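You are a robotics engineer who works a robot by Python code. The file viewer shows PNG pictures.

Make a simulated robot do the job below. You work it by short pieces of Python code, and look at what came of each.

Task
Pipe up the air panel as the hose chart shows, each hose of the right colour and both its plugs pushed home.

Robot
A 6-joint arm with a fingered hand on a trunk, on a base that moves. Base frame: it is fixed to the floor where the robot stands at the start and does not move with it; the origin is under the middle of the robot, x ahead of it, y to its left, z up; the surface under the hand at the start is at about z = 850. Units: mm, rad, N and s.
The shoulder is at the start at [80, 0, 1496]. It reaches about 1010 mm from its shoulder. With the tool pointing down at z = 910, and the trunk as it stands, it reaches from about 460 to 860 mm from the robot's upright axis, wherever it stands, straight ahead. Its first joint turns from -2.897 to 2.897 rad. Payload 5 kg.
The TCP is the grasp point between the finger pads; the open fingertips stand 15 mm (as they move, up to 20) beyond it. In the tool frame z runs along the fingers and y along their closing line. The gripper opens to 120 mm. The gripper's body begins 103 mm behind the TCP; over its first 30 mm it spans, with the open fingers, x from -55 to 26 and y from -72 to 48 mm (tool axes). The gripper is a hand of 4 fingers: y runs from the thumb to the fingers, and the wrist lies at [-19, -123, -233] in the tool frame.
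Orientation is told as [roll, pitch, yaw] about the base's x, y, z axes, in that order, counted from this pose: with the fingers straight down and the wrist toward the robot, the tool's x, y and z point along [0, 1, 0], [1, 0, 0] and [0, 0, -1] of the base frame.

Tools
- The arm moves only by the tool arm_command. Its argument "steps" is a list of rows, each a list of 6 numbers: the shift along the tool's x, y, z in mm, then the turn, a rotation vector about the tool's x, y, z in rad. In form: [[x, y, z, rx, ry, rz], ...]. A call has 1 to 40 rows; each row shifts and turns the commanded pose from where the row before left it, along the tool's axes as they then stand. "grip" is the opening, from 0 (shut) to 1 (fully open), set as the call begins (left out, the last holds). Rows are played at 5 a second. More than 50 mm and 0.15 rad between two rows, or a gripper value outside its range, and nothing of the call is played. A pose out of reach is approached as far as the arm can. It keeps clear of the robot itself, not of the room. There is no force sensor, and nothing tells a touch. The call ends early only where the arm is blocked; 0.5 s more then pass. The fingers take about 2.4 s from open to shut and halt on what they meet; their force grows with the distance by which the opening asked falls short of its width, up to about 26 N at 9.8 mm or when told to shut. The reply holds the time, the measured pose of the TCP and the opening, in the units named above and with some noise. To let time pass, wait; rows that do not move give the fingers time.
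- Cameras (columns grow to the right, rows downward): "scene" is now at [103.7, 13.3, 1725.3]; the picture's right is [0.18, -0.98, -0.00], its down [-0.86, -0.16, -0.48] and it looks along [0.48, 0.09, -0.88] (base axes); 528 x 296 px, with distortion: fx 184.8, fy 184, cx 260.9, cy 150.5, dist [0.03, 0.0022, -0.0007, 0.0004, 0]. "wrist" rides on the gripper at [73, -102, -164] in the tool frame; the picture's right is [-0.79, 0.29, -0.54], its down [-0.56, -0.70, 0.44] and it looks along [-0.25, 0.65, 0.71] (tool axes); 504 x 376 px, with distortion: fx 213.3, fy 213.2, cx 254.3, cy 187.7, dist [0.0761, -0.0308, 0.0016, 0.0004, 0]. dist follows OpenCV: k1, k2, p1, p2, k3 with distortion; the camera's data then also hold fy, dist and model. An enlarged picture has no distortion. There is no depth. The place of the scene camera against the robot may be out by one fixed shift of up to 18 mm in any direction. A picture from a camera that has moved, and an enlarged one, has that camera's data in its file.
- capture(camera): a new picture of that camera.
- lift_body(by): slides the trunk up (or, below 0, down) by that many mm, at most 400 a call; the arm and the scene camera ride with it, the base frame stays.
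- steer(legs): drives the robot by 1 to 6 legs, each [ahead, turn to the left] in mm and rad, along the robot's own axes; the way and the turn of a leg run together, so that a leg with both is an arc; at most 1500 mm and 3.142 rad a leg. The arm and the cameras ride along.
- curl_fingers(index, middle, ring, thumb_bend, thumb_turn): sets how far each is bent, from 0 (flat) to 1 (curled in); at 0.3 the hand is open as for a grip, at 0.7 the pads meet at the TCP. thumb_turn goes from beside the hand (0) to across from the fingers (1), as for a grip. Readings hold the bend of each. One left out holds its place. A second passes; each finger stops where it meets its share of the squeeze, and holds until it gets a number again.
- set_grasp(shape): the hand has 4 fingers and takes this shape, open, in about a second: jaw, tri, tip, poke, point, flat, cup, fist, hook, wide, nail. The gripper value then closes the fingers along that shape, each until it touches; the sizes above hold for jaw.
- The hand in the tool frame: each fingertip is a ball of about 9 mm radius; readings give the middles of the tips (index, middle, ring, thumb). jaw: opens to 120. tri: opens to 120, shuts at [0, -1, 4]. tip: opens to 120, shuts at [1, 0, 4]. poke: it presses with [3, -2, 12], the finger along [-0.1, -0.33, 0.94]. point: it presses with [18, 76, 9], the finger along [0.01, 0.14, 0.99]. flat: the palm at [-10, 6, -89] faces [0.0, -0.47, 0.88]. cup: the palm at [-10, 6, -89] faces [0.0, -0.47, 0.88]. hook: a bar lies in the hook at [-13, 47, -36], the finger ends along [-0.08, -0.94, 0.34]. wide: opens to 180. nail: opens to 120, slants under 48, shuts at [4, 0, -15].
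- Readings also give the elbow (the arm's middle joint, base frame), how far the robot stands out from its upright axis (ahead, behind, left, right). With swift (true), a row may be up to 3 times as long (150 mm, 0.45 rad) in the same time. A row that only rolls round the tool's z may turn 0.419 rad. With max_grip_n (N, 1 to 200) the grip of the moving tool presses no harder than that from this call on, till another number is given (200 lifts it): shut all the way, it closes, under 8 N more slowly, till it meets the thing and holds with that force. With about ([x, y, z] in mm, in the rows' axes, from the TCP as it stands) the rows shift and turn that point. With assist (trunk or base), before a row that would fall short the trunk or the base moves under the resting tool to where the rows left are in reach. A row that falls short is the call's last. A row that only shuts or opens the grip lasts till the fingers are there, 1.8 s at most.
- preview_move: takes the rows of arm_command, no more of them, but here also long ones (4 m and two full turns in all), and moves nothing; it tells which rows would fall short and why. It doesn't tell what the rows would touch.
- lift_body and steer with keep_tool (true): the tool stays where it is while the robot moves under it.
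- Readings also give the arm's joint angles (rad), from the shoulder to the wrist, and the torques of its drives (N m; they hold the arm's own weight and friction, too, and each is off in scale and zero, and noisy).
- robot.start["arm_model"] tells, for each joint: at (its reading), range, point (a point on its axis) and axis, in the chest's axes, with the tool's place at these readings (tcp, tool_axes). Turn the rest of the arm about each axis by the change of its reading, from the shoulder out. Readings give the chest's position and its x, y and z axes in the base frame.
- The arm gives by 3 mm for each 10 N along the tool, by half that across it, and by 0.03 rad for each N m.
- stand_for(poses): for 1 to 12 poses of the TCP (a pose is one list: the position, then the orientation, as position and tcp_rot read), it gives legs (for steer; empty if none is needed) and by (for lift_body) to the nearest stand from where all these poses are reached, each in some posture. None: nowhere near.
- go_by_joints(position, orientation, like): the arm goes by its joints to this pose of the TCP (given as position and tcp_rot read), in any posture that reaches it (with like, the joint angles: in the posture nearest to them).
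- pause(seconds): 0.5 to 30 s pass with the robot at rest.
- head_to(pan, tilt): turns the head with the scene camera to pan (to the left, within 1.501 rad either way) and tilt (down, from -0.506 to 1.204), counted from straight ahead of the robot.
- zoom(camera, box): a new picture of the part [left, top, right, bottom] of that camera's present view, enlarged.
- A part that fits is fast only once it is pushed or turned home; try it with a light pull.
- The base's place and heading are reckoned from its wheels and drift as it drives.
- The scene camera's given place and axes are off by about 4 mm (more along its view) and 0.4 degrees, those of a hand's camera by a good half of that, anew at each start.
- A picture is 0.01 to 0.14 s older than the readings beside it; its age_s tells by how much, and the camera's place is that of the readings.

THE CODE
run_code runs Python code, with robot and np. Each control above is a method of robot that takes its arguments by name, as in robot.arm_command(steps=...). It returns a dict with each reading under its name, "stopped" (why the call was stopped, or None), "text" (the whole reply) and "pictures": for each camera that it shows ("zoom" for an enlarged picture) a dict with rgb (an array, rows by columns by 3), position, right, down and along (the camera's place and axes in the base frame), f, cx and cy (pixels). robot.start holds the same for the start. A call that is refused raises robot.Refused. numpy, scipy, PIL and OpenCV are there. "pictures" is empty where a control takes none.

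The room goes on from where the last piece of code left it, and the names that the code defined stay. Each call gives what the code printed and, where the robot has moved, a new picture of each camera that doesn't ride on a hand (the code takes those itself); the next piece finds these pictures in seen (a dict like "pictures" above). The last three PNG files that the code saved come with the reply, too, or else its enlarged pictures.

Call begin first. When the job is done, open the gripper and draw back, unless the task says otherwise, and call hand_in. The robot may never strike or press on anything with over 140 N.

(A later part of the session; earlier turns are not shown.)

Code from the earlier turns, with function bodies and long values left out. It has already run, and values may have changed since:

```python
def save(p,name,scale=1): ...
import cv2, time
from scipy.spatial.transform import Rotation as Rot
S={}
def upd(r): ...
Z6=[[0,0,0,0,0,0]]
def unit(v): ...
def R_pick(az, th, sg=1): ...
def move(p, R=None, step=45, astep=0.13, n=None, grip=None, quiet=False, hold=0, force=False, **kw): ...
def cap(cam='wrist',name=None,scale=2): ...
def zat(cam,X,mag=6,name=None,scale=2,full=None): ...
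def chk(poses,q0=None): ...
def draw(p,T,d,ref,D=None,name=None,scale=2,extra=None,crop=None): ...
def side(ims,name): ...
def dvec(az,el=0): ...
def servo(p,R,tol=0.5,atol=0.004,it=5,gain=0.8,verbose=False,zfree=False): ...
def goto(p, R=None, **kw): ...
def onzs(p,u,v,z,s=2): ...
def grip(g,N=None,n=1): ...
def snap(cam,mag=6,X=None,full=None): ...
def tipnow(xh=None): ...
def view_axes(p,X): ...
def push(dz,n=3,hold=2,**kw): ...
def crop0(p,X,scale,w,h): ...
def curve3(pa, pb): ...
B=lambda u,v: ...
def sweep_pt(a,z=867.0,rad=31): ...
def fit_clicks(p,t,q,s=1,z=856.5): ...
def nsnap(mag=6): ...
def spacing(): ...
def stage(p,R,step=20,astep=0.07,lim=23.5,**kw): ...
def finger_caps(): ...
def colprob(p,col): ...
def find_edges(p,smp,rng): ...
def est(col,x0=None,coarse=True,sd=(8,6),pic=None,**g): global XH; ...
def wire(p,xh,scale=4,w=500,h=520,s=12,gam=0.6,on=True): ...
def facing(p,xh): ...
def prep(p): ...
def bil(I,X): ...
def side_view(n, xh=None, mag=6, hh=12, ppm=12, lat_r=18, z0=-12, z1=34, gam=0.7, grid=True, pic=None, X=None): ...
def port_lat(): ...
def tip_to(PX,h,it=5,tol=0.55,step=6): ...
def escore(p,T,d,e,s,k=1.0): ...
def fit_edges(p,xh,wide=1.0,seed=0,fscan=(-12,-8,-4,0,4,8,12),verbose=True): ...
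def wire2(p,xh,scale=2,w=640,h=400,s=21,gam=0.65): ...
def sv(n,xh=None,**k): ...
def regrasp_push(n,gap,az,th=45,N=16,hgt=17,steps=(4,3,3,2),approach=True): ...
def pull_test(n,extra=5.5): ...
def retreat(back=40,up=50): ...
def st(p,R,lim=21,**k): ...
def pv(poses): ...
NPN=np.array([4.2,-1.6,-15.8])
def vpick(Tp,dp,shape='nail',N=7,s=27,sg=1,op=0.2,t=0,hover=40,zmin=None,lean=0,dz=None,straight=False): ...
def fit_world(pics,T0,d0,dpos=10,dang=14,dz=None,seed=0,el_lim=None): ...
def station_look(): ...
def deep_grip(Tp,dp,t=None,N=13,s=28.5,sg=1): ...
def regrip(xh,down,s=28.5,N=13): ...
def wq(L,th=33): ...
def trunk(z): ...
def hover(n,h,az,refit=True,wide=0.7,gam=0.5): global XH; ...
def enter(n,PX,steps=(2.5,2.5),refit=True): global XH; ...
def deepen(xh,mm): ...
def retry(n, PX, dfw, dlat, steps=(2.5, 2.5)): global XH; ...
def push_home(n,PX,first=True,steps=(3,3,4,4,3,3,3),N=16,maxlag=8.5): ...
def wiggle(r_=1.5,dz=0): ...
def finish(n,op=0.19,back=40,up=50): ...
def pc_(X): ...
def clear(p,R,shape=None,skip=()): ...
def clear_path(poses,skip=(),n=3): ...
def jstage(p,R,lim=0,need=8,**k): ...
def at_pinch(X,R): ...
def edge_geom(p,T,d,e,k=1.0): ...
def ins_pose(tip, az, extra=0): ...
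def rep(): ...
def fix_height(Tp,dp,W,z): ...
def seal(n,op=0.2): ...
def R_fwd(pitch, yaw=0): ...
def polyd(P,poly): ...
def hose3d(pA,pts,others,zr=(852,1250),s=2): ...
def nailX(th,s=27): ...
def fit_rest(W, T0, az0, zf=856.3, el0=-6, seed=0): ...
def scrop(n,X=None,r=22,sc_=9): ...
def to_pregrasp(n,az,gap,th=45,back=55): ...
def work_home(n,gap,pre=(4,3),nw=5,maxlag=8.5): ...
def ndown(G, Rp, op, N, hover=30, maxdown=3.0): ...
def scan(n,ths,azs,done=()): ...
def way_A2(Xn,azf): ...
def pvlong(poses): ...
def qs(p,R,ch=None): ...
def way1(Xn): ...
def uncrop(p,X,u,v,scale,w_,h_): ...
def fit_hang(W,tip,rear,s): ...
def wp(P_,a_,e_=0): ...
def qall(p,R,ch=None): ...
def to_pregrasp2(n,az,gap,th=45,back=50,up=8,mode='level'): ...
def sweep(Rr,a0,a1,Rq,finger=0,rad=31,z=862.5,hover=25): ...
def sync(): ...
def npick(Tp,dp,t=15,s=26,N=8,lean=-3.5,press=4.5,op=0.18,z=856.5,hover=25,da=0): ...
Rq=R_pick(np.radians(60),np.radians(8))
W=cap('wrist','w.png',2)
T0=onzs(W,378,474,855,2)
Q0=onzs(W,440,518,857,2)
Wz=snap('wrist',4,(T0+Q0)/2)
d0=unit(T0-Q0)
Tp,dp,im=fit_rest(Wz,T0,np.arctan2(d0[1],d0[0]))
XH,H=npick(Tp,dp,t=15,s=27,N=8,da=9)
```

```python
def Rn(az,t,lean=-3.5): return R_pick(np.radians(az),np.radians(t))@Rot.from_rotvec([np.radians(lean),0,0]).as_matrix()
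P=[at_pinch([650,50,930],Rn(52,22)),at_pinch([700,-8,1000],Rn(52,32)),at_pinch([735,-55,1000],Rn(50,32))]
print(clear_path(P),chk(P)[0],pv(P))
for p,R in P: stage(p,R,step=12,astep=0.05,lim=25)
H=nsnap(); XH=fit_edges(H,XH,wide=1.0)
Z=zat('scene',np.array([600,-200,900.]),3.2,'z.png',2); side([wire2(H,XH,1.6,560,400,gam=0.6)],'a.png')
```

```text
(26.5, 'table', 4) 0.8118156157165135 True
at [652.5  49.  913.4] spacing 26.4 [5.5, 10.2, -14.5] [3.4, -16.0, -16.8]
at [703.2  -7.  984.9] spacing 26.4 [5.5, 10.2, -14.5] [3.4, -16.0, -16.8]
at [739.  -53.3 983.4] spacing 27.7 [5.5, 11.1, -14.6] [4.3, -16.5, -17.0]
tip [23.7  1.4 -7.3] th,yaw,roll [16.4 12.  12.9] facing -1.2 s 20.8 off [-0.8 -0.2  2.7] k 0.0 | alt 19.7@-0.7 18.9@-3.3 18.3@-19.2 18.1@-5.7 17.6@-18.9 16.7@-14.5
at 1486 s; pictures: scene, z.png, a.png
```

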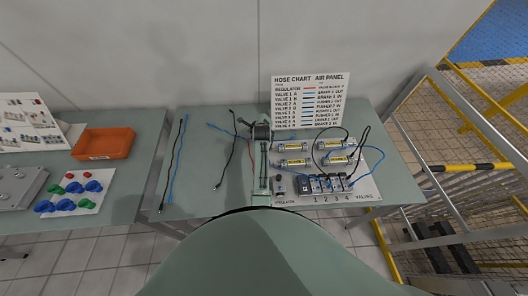

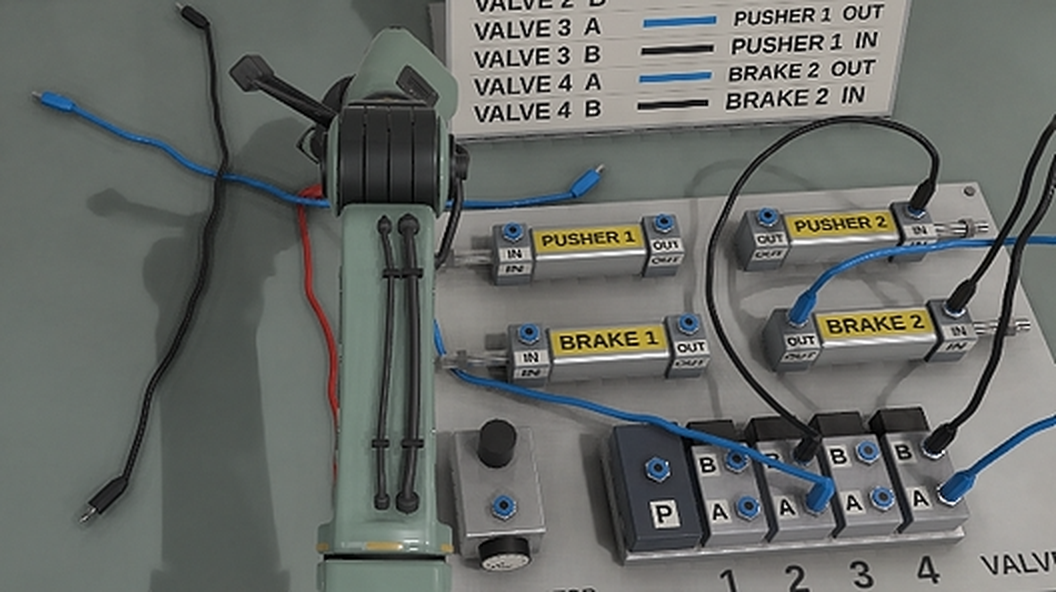

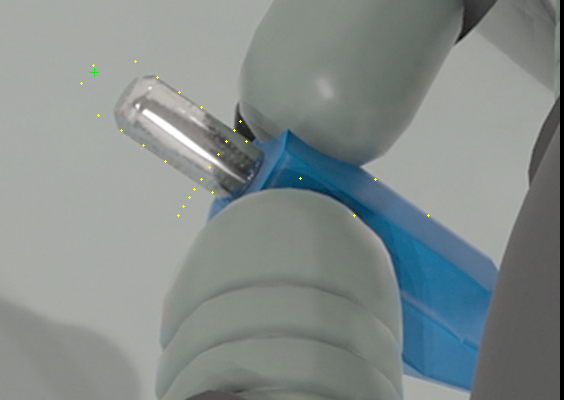

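```python
P=[at_pinch([700,-25,975],Rn(52,28)),at_pinch([640,10,930],Rn(58,20)),at_pinch([595,35,885],Rn(66,15))]
print(clear_path(P),chk(P)[0],pv(P))
for p,R in P: stage(p,R,step=12,astep=0.05,lim=20)
H=nsnap(); W=cap('wrist','w.png',2)
Z=zat('scene',np.array([600,-200,900.]),3.2,'z.png',2); save(H,'a.png',1.3)
```

```text
(21.0, 'table', 4) 0.8092200943817764 True
at [702.7 -24.2 959.3] spacing 26.4 [4.5, 10.4, -12.2] [3.7, -15.7, -15.8]
at [641.2  11.5 914.6] spacing 26.4 [4.5, 10.4, -12.2] [3.7, -15.7, -15.8]
at [595.9  33.3 868.9] spacing 26.4 [4.5, 10.4, -12.2] [3.7, -15.7, -15.8]
at 1491 s; pictures: scene, w.png, z.png, a.png
```

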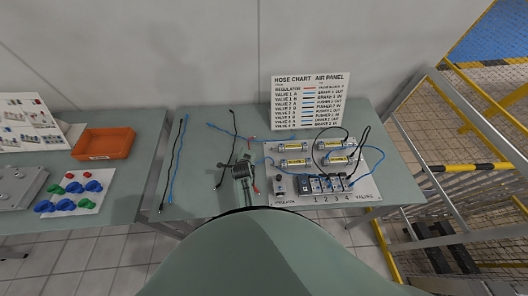

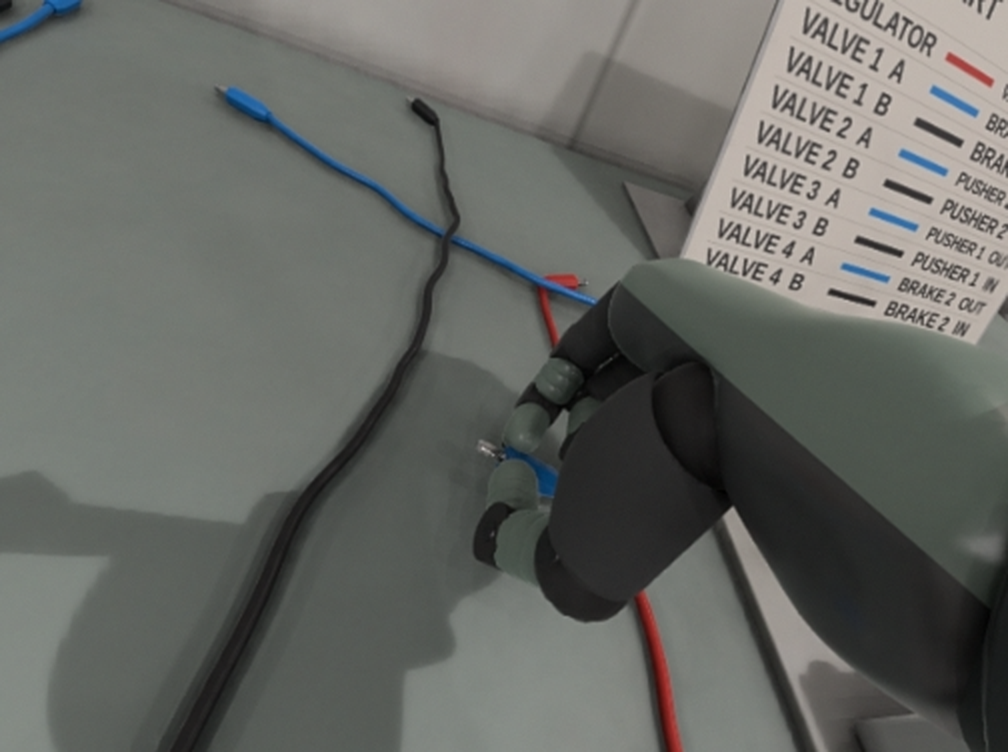

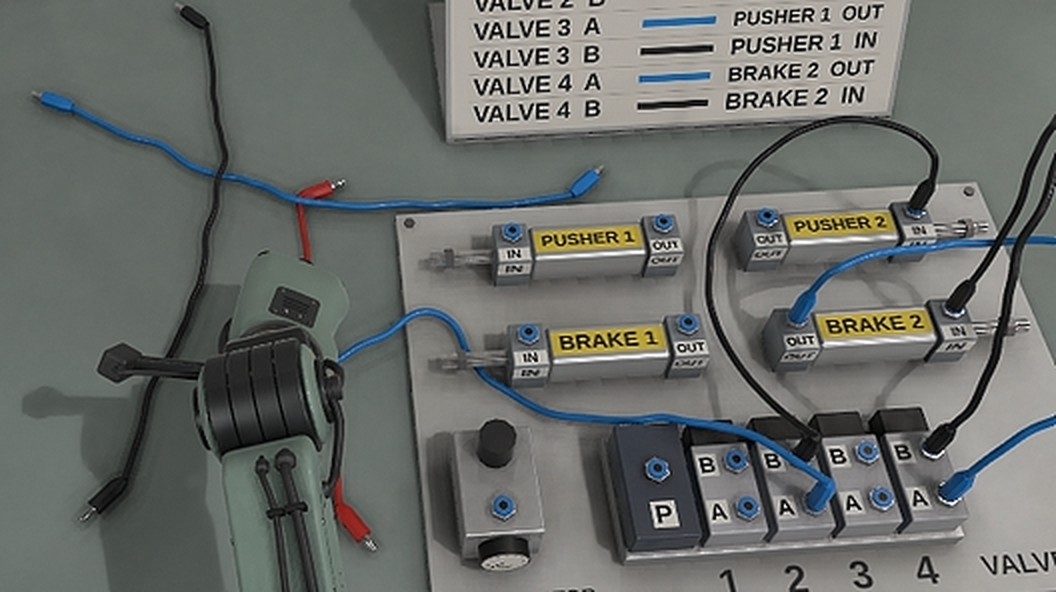

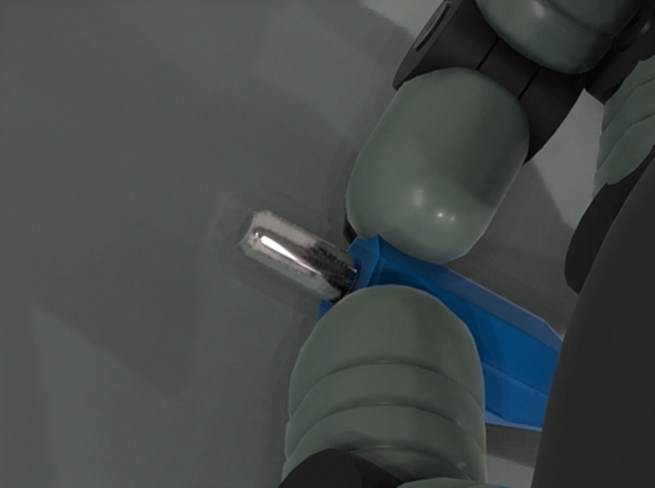

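```python
P=[at_pinch([560,50,874],Rn(74,15)),at_pinch([548,88,872],Rn(78,15))]
print(clear_path(P),chk(P)[0],pv(P))
for p,R in P: stage(p,R,step=8,astep=0.05,lim=20,hold=1)
H=nsnap(); W=cap('wrist','w.png',2)
Z=zat('scene',np.array([550,-150,900.]),4,'z.png',2); save(H,'a.png',1.3)
```

```text
(10.0, 'table', 4) 0.7566848498785168 True
at [562.4  49.8 860.5] spacing 26.4 [4.5, 10.4, -12.2] [3.7, -15.7, -15.8]
at [550.7  89.7 858.7] spacing 26.4 [4.5, 10.4, -12.2] [3.7, -15.7, -15.8]
at 1494 s; pictures: scene, w.png, z.png, a.png
```

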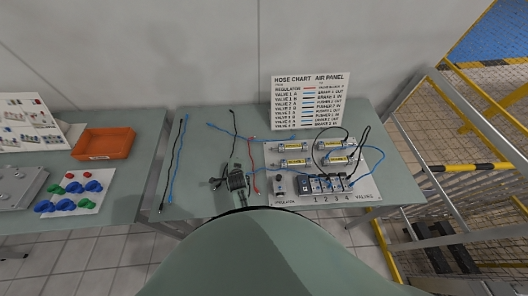

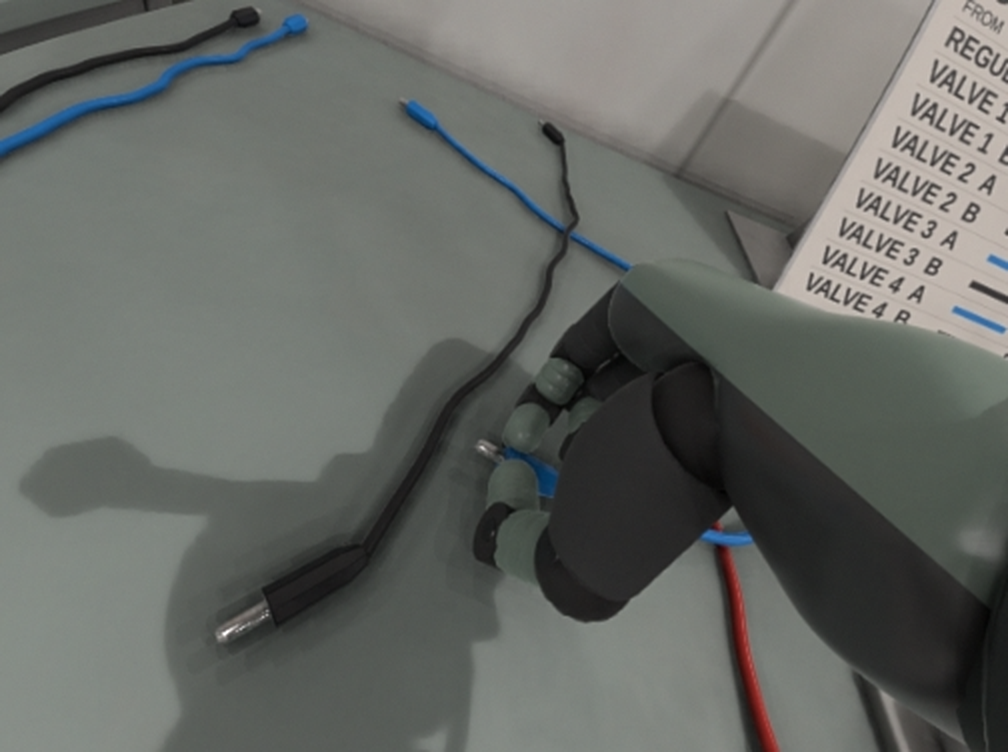

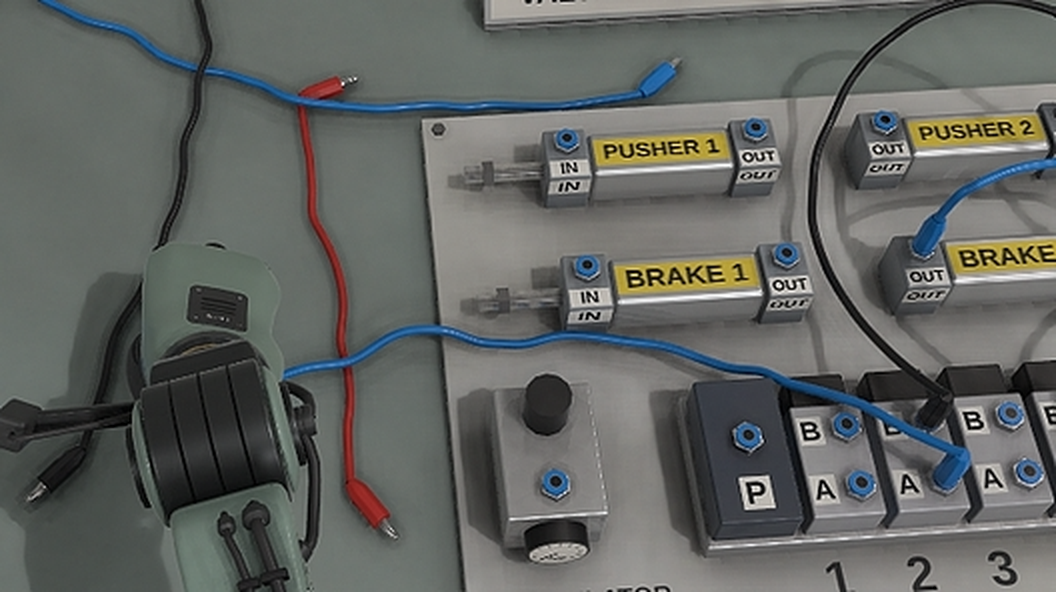

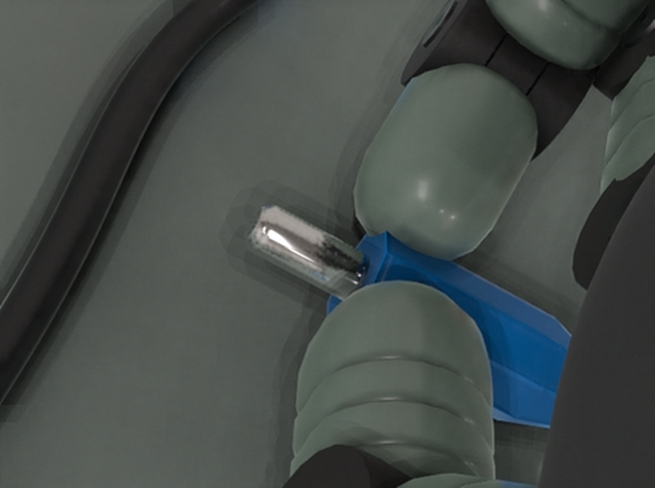

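```python
stage(*at_pinch([556,72,868],Rn(76,15)),step=8,lim=20); stage(*at_pinch([556,72,862.5],Rn(76,15)),step=3,lim=20,hold=1)
grip(0.2,8,0); move(S['pc']+[0,0,45],step=12,hold=1,quiet=True)
T0=np.array([556,72,856.5])+dvec(np.radians(80))*18
Wz=snap('wrist',3,T0-dvec(np.radians(80))*23); save(Wz,'w.png',2)
```

```text
at [558.3  72.8 852.3] spacing 26.4 [4.5, 10.4, -12.2] [3.7, -15.7, -15.8]
at [558.5  73.5 850.8] spacing 26.4 [4.5, 10.4, -12.2] [3.7, -15.7, -15.8]
grip 0.2 w 25.8 [3.8, 22.6, -15.3] [3.2, -23.2, -16.1]
at 1498 s; pictures: scene, w.png
```

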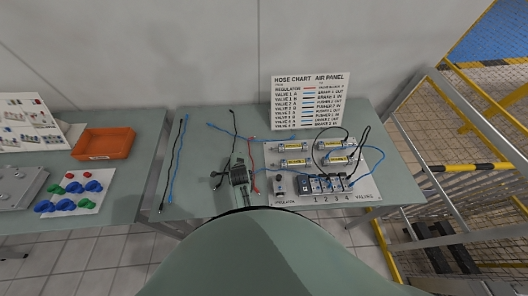

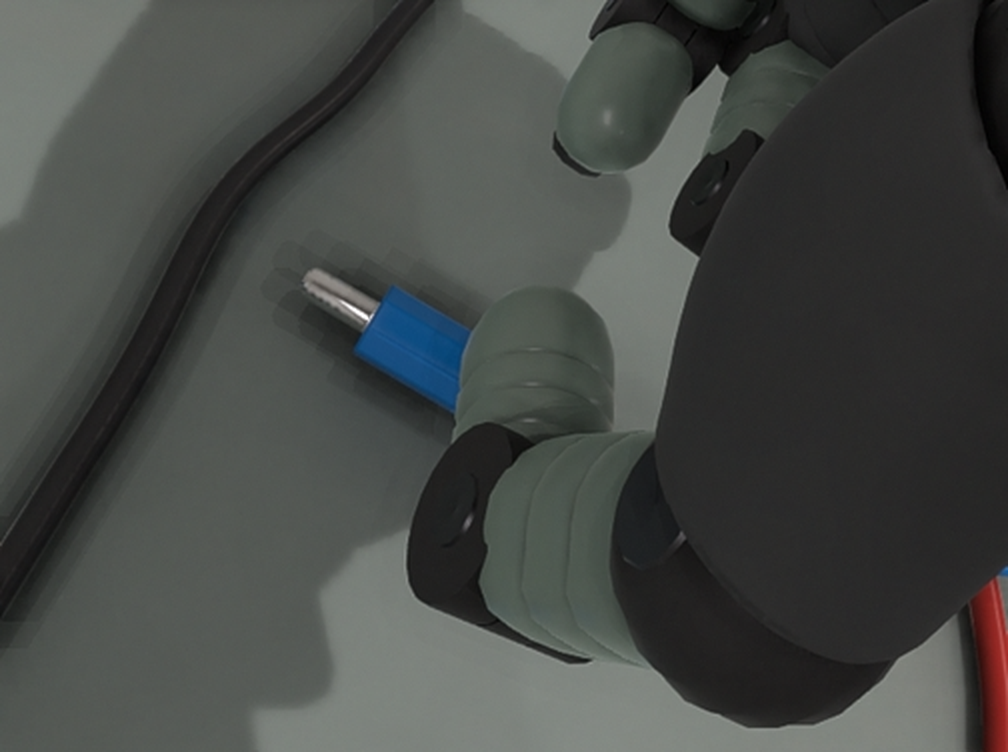

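```python
T0=onzs(Wz,308,275,856,2)
move(S['pc']-dvec(np.radians(76))*28+[0,0,5],step=12,hold=2,quiet=True)
Wz=snap('wrist',4,T0-dvec(np.radians(76))*23)
Tp,dp,im=fit_rest(Wz,T0,np.radians(76)); side([im],'a.png')
```

```text
T [569.537 103.021 855.901] az 67.3 el -1.6 score 120.3
at 1499 s; pictures: scene, a.png
```

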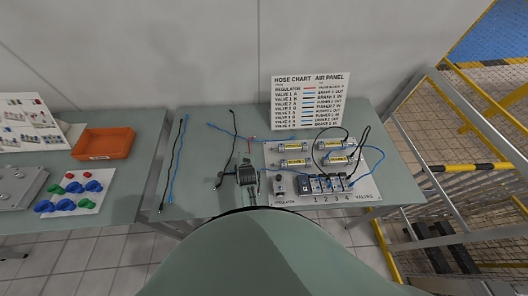

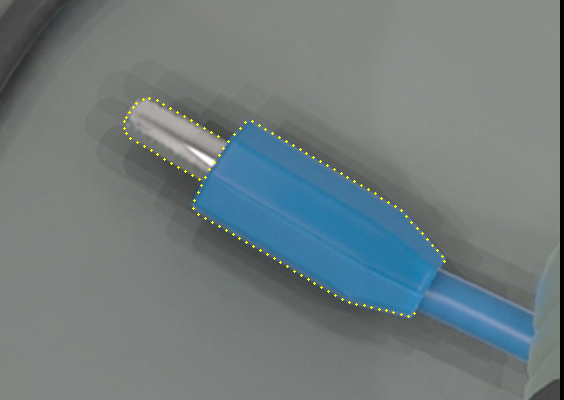

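```python
XH,H=npick(Tp,dp,t=15,s=28.5,N=8,da=3); i0=wire2(H,XH,1.6,560,400,gam=0.6)
P=[at_pinch([552,68,940],Rn(70,22)),at_pinch([555,60,1000],Rn(70,32)),at_pinch([565,45,1050],Rn(68,38))]
print(clear_path(P),chk(P)[0],pv(P),[round(np.linalg.norm(p+R@NPN-[391,-366,946])) for p,R in P])
for p,R in P: stage(p,R,step=12,astep=0.05,lim=25)
H=nsnap(); XH=fit_edges(H,XH,wide=1.0)
Z=zat('scene',np.array([550,-150,900.]),3.2,'z.png',2); side([i0,wire2(H,XH,1.6,560,400,gam=0.6)],'a.png')
```

```text
grip 0.18 w 21.9 [4.1, 19.7, -15.5] [3.0, -21.3, -15.6]
servo left [ 0.666 -0.428  0.274] [ 0.001 -0.008  0.003] its 2
down [1.134 1.828 2.326] lag 4.6 tips z [860.549 860.737]
grip 0 w 7.8 [5.0, 9.8, -15.2] [3.8, -16.7, -17.9]
spacing 26.7
lifted, spacing 26.7
tip [32.6 -4.6 -7.5] th,yaw,roll [ 15.5  -1.9 -16.5] facing 4.9 s 29.7 off [-0.1 -0.   0.3] k -3.9 | alt 62.9@4.8 61.3@1.8 61.2@2.0 60.2@-0.1 56.8@7.0 56.8@6.9
(32.8, 'table', 4) 0.3888061890230712 True [463, 460, 458]
at [556.6  66.7 922.4] spacing 26.7 [4.8, 9.7, -14.4] [3.3, -16.8, -16.9]
at [561.6  62.8 984.2] spacing 27.7 [5.4, 10.5, -14.0] [2.7, -16.9, -16.6]
at [ 571.3   47.1 1034.6] spacing 27.7 [5.4, 10.5, -14.0] [2.7, -16.9, -16.6]
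tip [30.8 -4.8 -7.3] th,yaw,roll [ 12.3  -2.9 -13.9] facing 8.0 s 27.9 off [-0.5 -0.2  2.1] k -4.1 | alt 56.7@7.9 56.4@8.2 56.3@7.7 56.2@7.4 51.4@8.4 49.9@11.7
at 1517 s; pictures: scene, z.png, a.png
```

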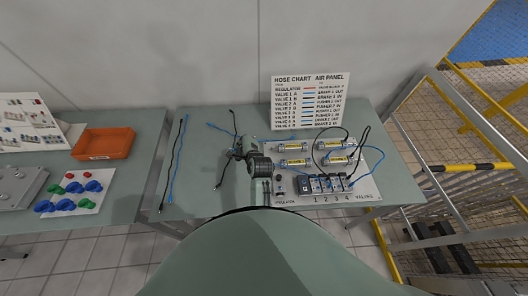

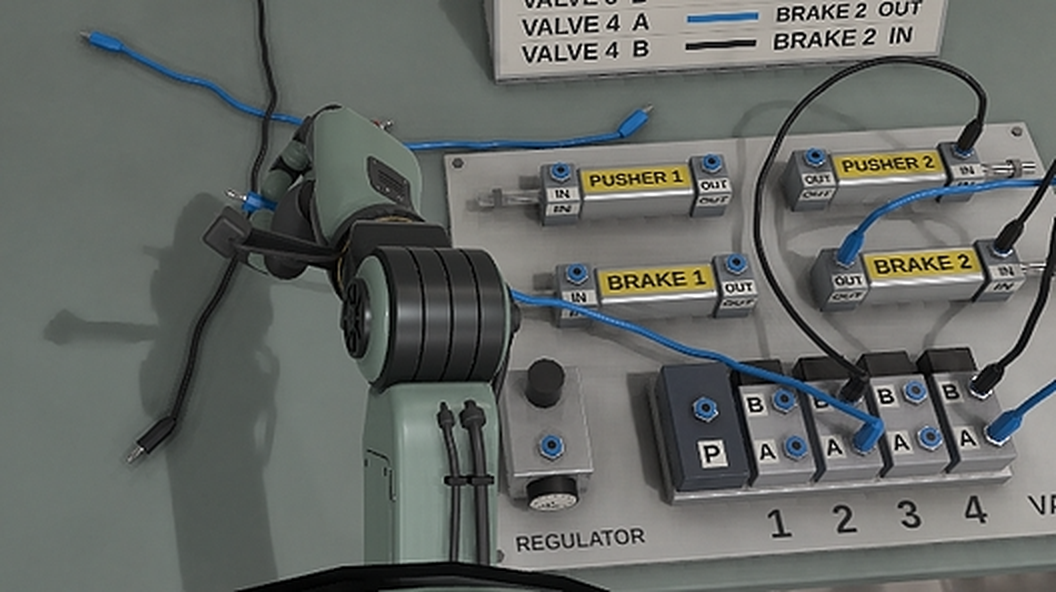

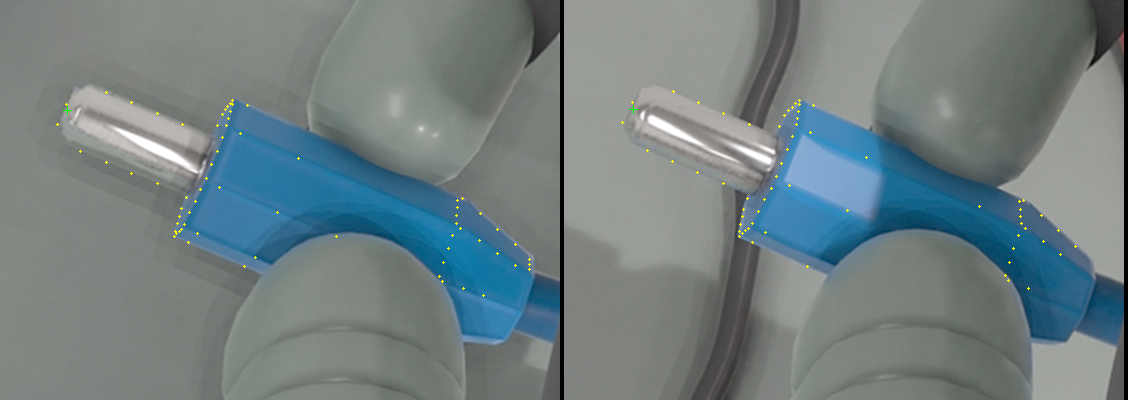

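```python
P=[at_pinch([640,0,1050],Rn(60,38)),at_pinch([700,-65,1045],Rn(52,36)),at_pinch([700,-140,1010],Rn(60,26))]
print(clear_path(P),chk(P)[0],pv(P),[round(np.linalg.norm(p+R@NPN-[391,-366,946])) for p,R in P])
for p,R in P: stage(p,R,step=12,astep=0.05,lim=25)
H=nsnap(); XH=fit_edges(H,XH,wide=1.0)
Z=zat('scene',np.array([550,-250,900.]),3.2,'z.png',2); W=cap('wrist'); side([cv2.resize(np.ascontiguousarray(W['rgb']).astype(np.uint8),None,fx=1.4,fy=1.4),wire2(H,XH,1.6,560,400,gam=0.6)],'a.png')
```

```text
(87.5, 'chart', 2) 0.46954599282603704 True [455, 443, 389]
at [ 647.6   -0.1 1034.4] spacing 27.7 [5.4, 10.5, -14.0] [2.7, -16.9, -16.6]
at [ 707.8  -66.7 1029.7] spacing 27.7 [5.4, 10.5, -14.0] [2.7, -16.9, -16.6]
at [ 706.2 -143.1  992.5] spacing 27.7 [5.4, 10.5, -14.0] [2.7, -16.9, -16.6]
tip [32.1 -5.7 -8.4] th,yaw,roll [  9.1  -4.6 -14.7] facing 11.6 s 28.9 off [-0.4 -0.2  2.3] k -3.3 | alt 68.6@11.6 68.6@11.6 68.6@11.6 68.5@11.8 64.2@15.2 64.2@15.2
at 1523 s; pictures: scene, z.png, a.png
```

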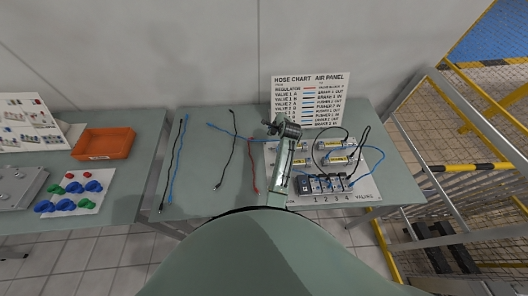

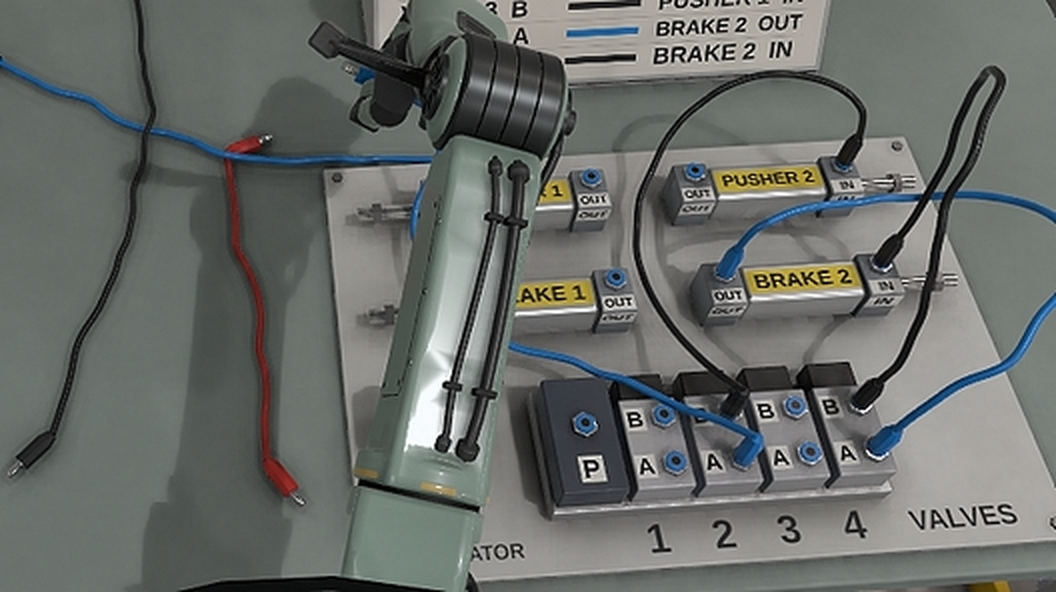

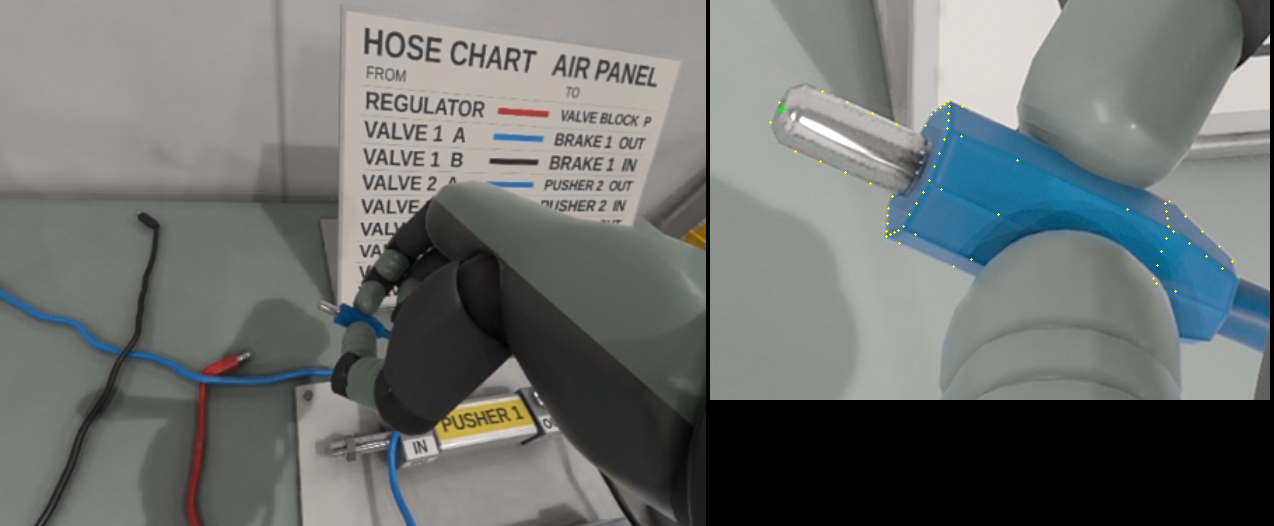

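```python
RD=np.array([onzs(W,u,v,853,1.4) for u,v in [(204,390),(203,415),(201,445),(197,480),(195,520)]]); print(RD.round(1))
P=[at_pinch([690,-60,985],Rn(48,26)),at_pinch([680,-25,925],Rn(42,18))]
print(clear_path(P),chk(P)[0],pv(P),[round(np.linalg.norm(p+R@NPN-[391,-366,946])) for p,R in P])
for p,R in P: stage(p,R,step=12,astep=0.05,lim=25)
H=nsnap(); XH=fit_edges(H,XH,wide=1.0)
Z=zat('scene',np.array([550,-150,900.]),3.2,'z.png',2); W=cap('wrist','w.png',2)
```

```text
[[744.6 -23.5 853. ]
 [722.  -24.3 853. ]
 [698.  -24.5 853. ]
 [673.6 -23.5 853. ]
 [648.8 -24.2 853. ]]
(52.4, 'p1rod', 6) 0.8276736100706314 True [430, 447]
at [696.6 -64.3 969.7] spacing 27.7 [5.4, 10.5, -14.0] [2.7, -16.9, -16.6]
at [684.6 -29.4 907.2] spacing 27.7 [5.4, 10.5, -14.0] [2.7, -16.9, -16.6]
tip [31.9 -6.  -7.4] th,yaw,roll [ 13.   -5.3 -16.6] facing 8.8 s 29.1 off [-0.3 -0.1  1.4] k -2.1 | alt 62.1@8.8 62.1@8.8 62.1@8.9 62.1@8.7 62.1@8.8 61.9@8.6
at 1526 s; pictures: scene, z.png, w.png
```

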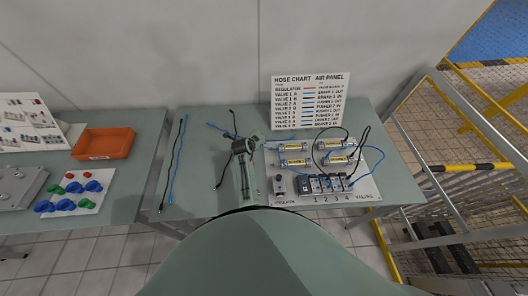

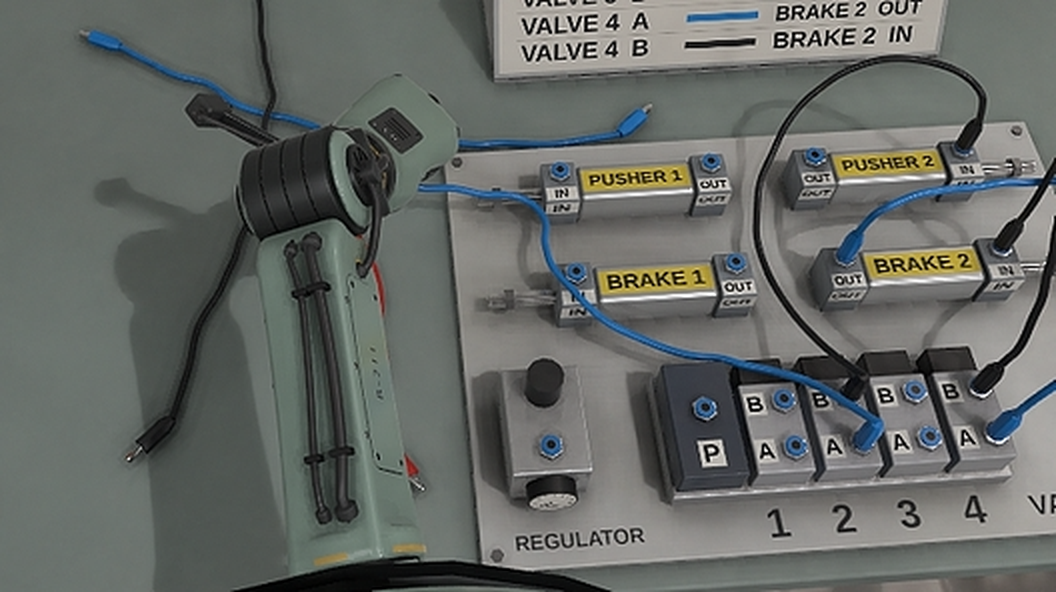

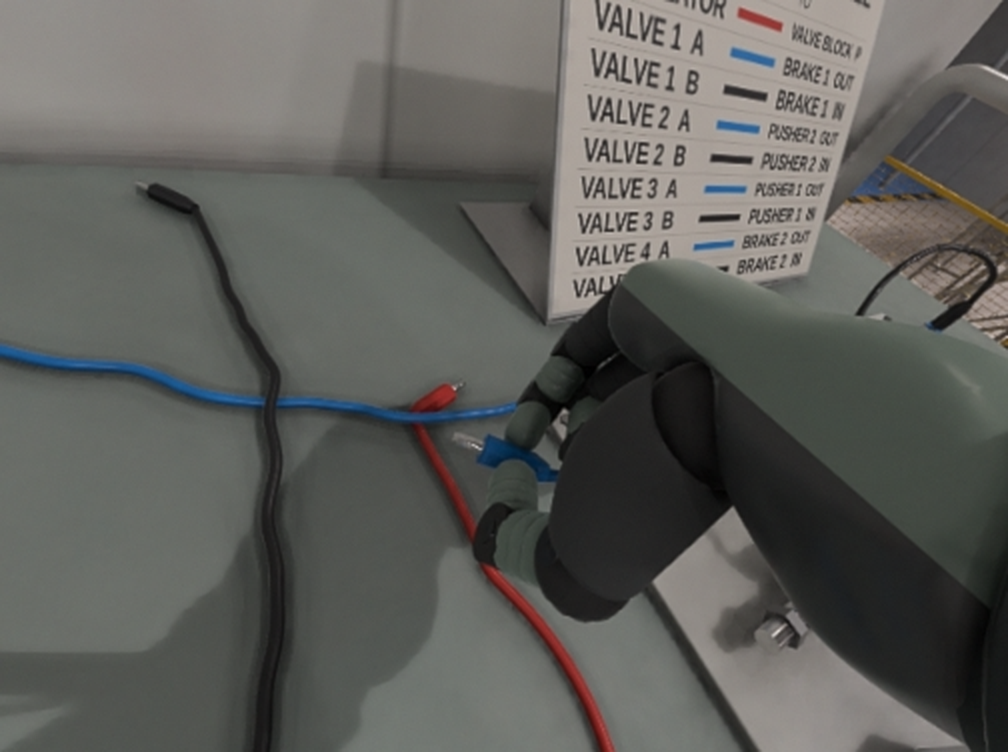

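```python
RD=np.array([onzs(W,u,v,853,2) for u,v in [(425,440),(440,470),(460,505),(473,530),(495,578),(530,615)]]); print(RD.round(1))
yr=np.interp(690,RD[::-1,0],RD[::-1,1]); Rr_=Rn(28,15)
p,R=at_pinch([690,yr,885],Rr_); stage(p,R,step=10,astep=0.05,lim=25,hold=1); servo(p,R,tol=0.8,atol=.015,it=3)
H=nsnap(4); XH=fit_edges(H,XH,wide=0.8); T,d=tipnow(); print('tip',T,'body',T-d*28,'d',d)
im=draw(H,None,None,None,scale=2,extra=[np.array([690,yr,853.]),np.array([705,yr,853.]),np.array([720,yr,853.])]); side([im],'a.png')
```

```text
[[740.1 -21.7 853. ]
 [718.2 -21.1 853. ]
 [694.2 -21.9 853. ]
 [678.6 -21.8 853. ]
 [652.1 -20.2 853. ]
 [629.2 -27.5 853. ]]
at [692.  -27.2 869.2] spacing 27.7 [5.4, 10.5, -14.0] [2.7, -16.9, -16.6]
servo left [-0.671 -0.377 -0.111] [-0.003  0.002  0.004] its 1
tip [30.4 -5.6 -3.2] th,yaw,roll [15.6 -4.2 28.6] facing 5.6 s 28.7 off [-1.2 -0.3  4.4] k -1.7 | alt 66.3@5.5 66.2@6.0 66.2@5.8 65.9@5.9 64.3@7.3 63.4@1.6
tip [715.211  -6.657 880.226] body [691.229 -21.105 880.561] d [ 0.857  0.516 -0.012]
at 1528 s; pictures: scene, a.png
```

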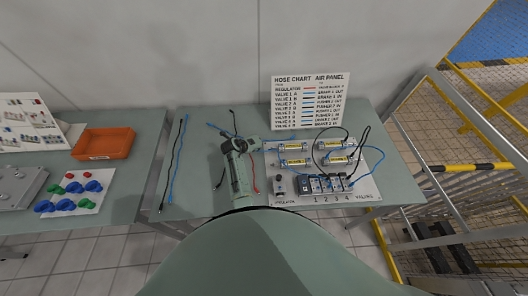

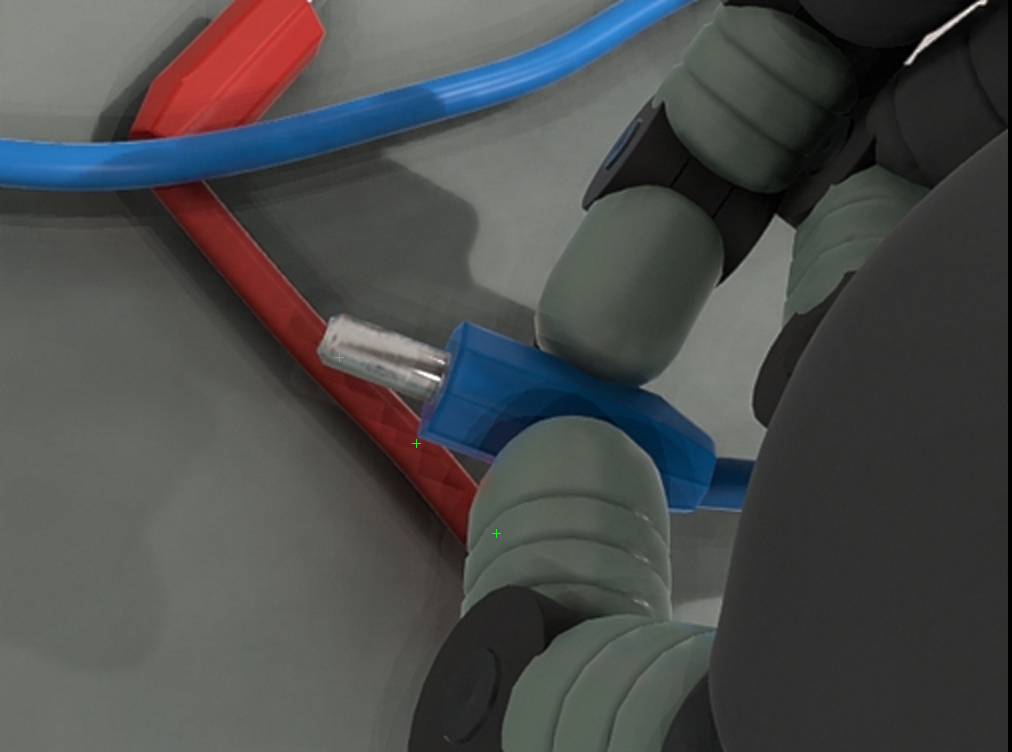

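```python
def ballz(): return (S['p']+np.array(S['r']['fingertips'])@S['R'].T)[[0,3],2].round(1)
ims=[]
push(14,n=4,hold=1); print(ballz()); ims.append(wire2(nsnap(),XH,1.0,420,300,gam=0.6))
push(4,n=2,hold=1); print(ballz(),spacing())
push(3,n=2,hold=2,grip=0.0,max_grip_n=5); print(ballz(),spacing()); ims.append(wire2(nsnap(),XH,1.0,420,300,gam=0.6))
push(3,n=2,hold=2); print(ballz(),spacing()); ims.append(wire2(nsnap(),XH,1.0,420,300,gam=0.6))
side(ims,'a.png')
```

```text
p [693.3 -26.3 856.3] lag [ 1.427 -2.201  0.759] [5.4, 10.5, -14.0] [2.7, -16.9, -16.6] tq 18.0 9.47 
[871.8 872. ]
p [691.8 -26.6 851.3] lag [-0.073 -2.501 -0.241] [5.4, 10.5, -14.0] [2.7, -16.9, -16.6] tq 16.68 8.77 
[866.8 867.1] 27.655198426335687
p [692.7 -28.2 849.4] lag [ 0.827 -4.101  0.859] [4.1, 9.7, -13.4] [4.1, -16.0, -17.0] tq 16.17 8.52 
[863.9 866. ] 25.950915205441216
p [692.8 -27.8 848.9] lag [ 0.927 -3.701  3.359] [5.1, 10.3, -14.6] [3.3, -16.6, -17.5] tq 14.44 7.84 
[864.9 865.7] 27.11567812170664
at 1533 s; pictures: scene, a.png
```

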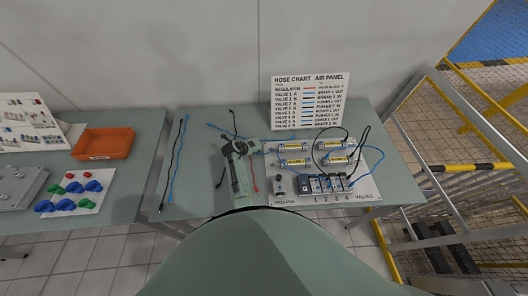

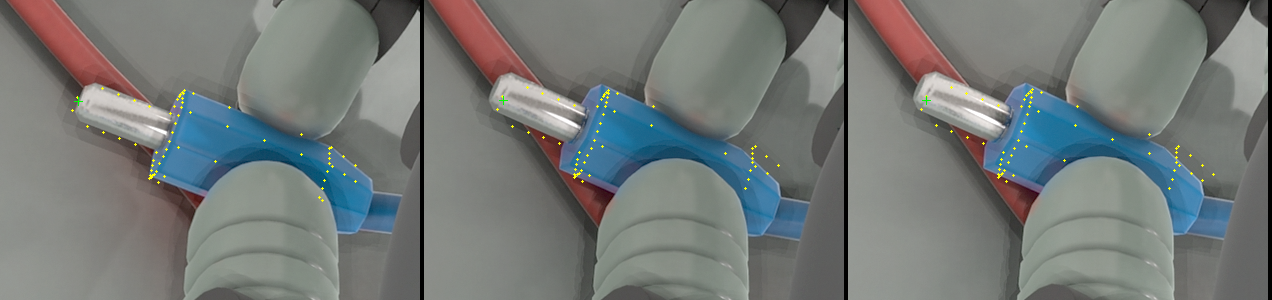

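```python
push(-9,n=3,hold=1); H=nsnap(); XH=fit_edges(H,XH,wide=1.0); ims=[wire2(H,XH,1.0,420,300,gam=0.6)]
ft=np.array(S['r']['fingertips']); mid=S['p']+S['R']@((ft[0]+ft[3])/2); print('mid',mid)
p,R=at_pinch([690,yr+2.0,871],Rr_); goto(p,R,step=4,hold=1,quiet=True); servo(p,R,tol=0.7,atol=.015,it=3)
for dz in (5,3,3):
    push(dz,n=2,hold=2); ft=np.array(S['r']['fingertips']); print(ballz(),'%.1f'%spacing(),S['p']+S['R']@((ft[0]+ft[3])/2)); ims.append(wire2(nsnap(),XH,1.0,420,300,gam=0.6))
side(ims,'a.png')
```

```text
p [692.4 -25.9 855.2] lag [ 0.527 -1.801  0.659] [4.3, 9.1, -14.2] [3.6, -16.0, -16.6] tq 17.8 9.34 
tip [31.7 -7.5 -3.7] th,yaw,roll [  9.9  -6.7 -18.2] facing 12.0 s 29.6 off [-1.2 -0.6  6.7] k -1.4 | alt 67.5@12.0 67.5@11.4 67.4@11.5 67.4@11.5 66.8@11.4 64.5@15.7
mid [690.176 -22.134 870.87 ]
servo left [ 1.054 -0.947  0.834] [ 0.005  0.001 -0.007] its 2
p [691.5 -24.9 851.2] lag [ 0.785 -2.461  1.125] [4.3, 9.1, -14.2] [2.7, -16.1, -17.6] tq 16.86 9.68 
[866.6 867.8] 25.5 [688.768 -21.212 867.208]
p [690.7 -24.6 849.9] lag [-0.015 -2.161  2.825] [4.3, 9.1, -14.2] [2.7, -16.1, -17.6] tq 16.1 8.39 
[865.3 866.5] 25.5 [687.939 -20.927 865.906]
p [691.3 -23.2 848.4] lag [ 0.585 -0.761  4.325] [4.3, 9.1, -14.2] [2.7, -16.1, -17.6] tq 13.17 6.25 
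[863.7 865.2] 25.5 [688.663 -19.589 864.441]
at 1539 s; pictures: scene, a.png
```

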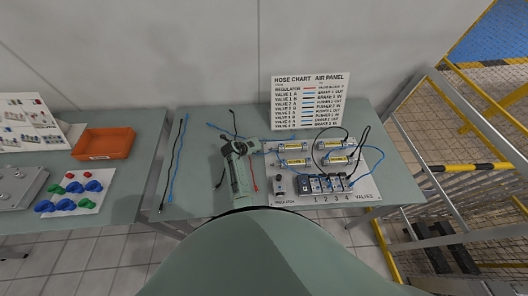

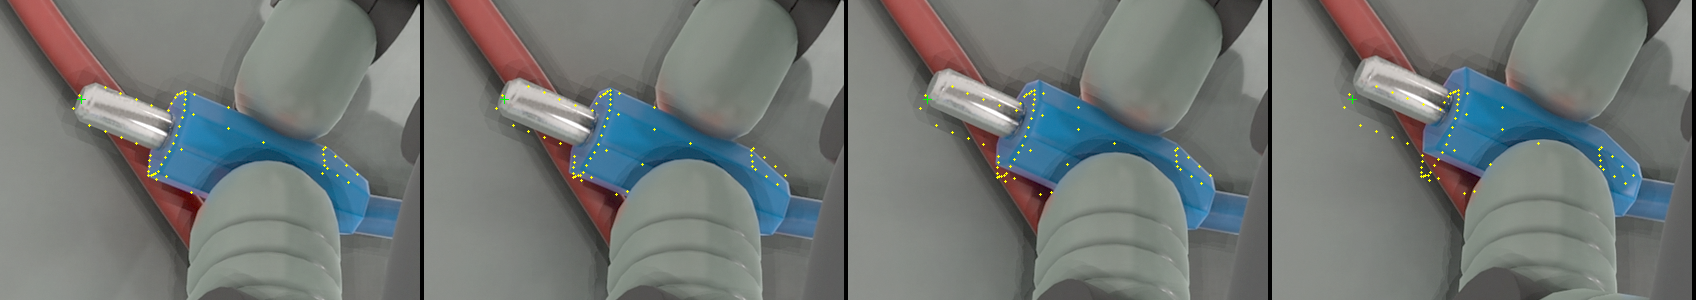

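```python
ims=[]
for N_ in (2.5,1.2):
    upd(robot.arm_command(steps=Z6*5,grip=0.0,max_grip_n=N_)); rep(); print(ballz(),'%.1f'%spacing()); ims.append(wire2(nsnap(),XH,1.2,500,360,gam=0.6))
side(ims,'a.png')
```

```text
[691.4 -23.3 848.3] lag [ 0.685 -0.861  4.225] [4.3, 9.1, -14.2] [2.7, -16.1, -17.6] 13.65 6.11
[863.6 865.1] 25.5
[691.5 -23.4 848.2] lag [ 0.785 -0.961  4.125] [4.8, 9.9, -14.5] [2.7, -16.1, -17.6] 13.75 6.24
[864. 865.] 26.3
at 1542 s; pictures: scene, a.png
```

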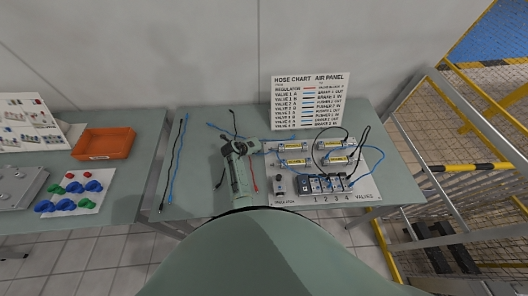

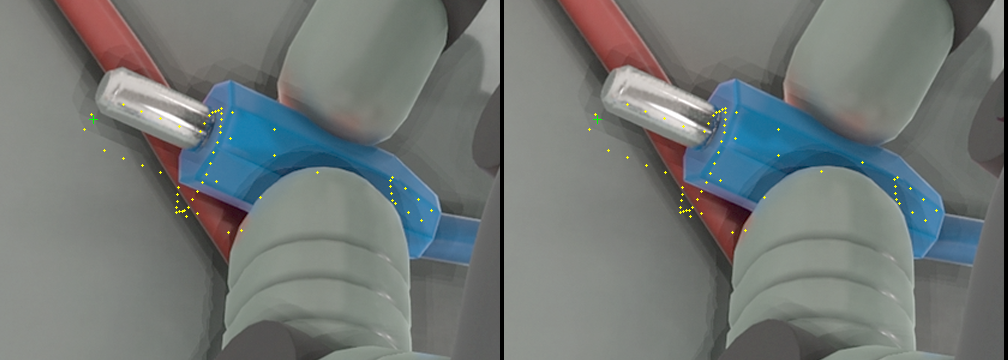

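```python
upd(robot.arm_command(steps=Z6*5,grip=0.0,max_grip_n=8)); print('%.1f'%spacing())
push(-8,n=3,hold=1); push(-14,n=3,hold=1); print('%.1f'%spacing())
for p,R in [at_pinch([708,-18,888],Rn(36,12)),at_pinch([724,-8,885],Rn(38,10)),at_pinch([711,-21,880],Rn(40,10))]: stage(p,R,step=6,astep=0.05,lim=24,hold=1)
H=nsnap(); XH=fit_edges(H,XH,wide=1.0); T,d=tipnow(); print('tip',T,'body',T-d*28,'d',d)
Z=zat('scene',np.array([550,-150,900.]),3.2,'z.png',2); H4=nsnap(3); save(H4,'w.png',2)
```

```text
24.1
p [690.8 -23.4 851.8] lag [ 0.085 -0.961 -0.275] [4.9, 9.1, -13.7] [3.3, -16.0, -14.9] tq 18.03 9.87 
p [691.6 -25.6 866.3] lag [ 0.885 -3.161  0.225] [5.9, 9.5, -13.5] [3.3, -16.0, -14.9] tq 17.96 9.8 
25.7
at [708.2 -23.7 873.1] spacing 25.7 [5.9, 9.5, -13.5] [3.3, -16.0, -14.9]
at [725.2 -12.5 870.9] spacing 25.7 [5.9, 9.5, -13.5] [3.3, -16.0, -14.9]
at [713.4 -28.2 866.2] spacing 25.7 [5.9, 9.5, -13.5] [3.3, -16.0, -14.9]
tip [33.4 -6.6 -3.6] th,yaw,roll [ 6.9 -5.9 25.8] facing 14.0 s 30.0 off [-0.9 -0.3  7. ] k -0.6 | alt 69.1@14.1 69.1@14.0 69.1@14.1 69.0@13.6 68.9@14.5 67.2@18.8
tip [733.872  -2.318 875.182] body [714.167 -22.162 873.802] d [0.704 0.709 0.049]
at 1550 s; pictures: scene, z.png, w.png
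```

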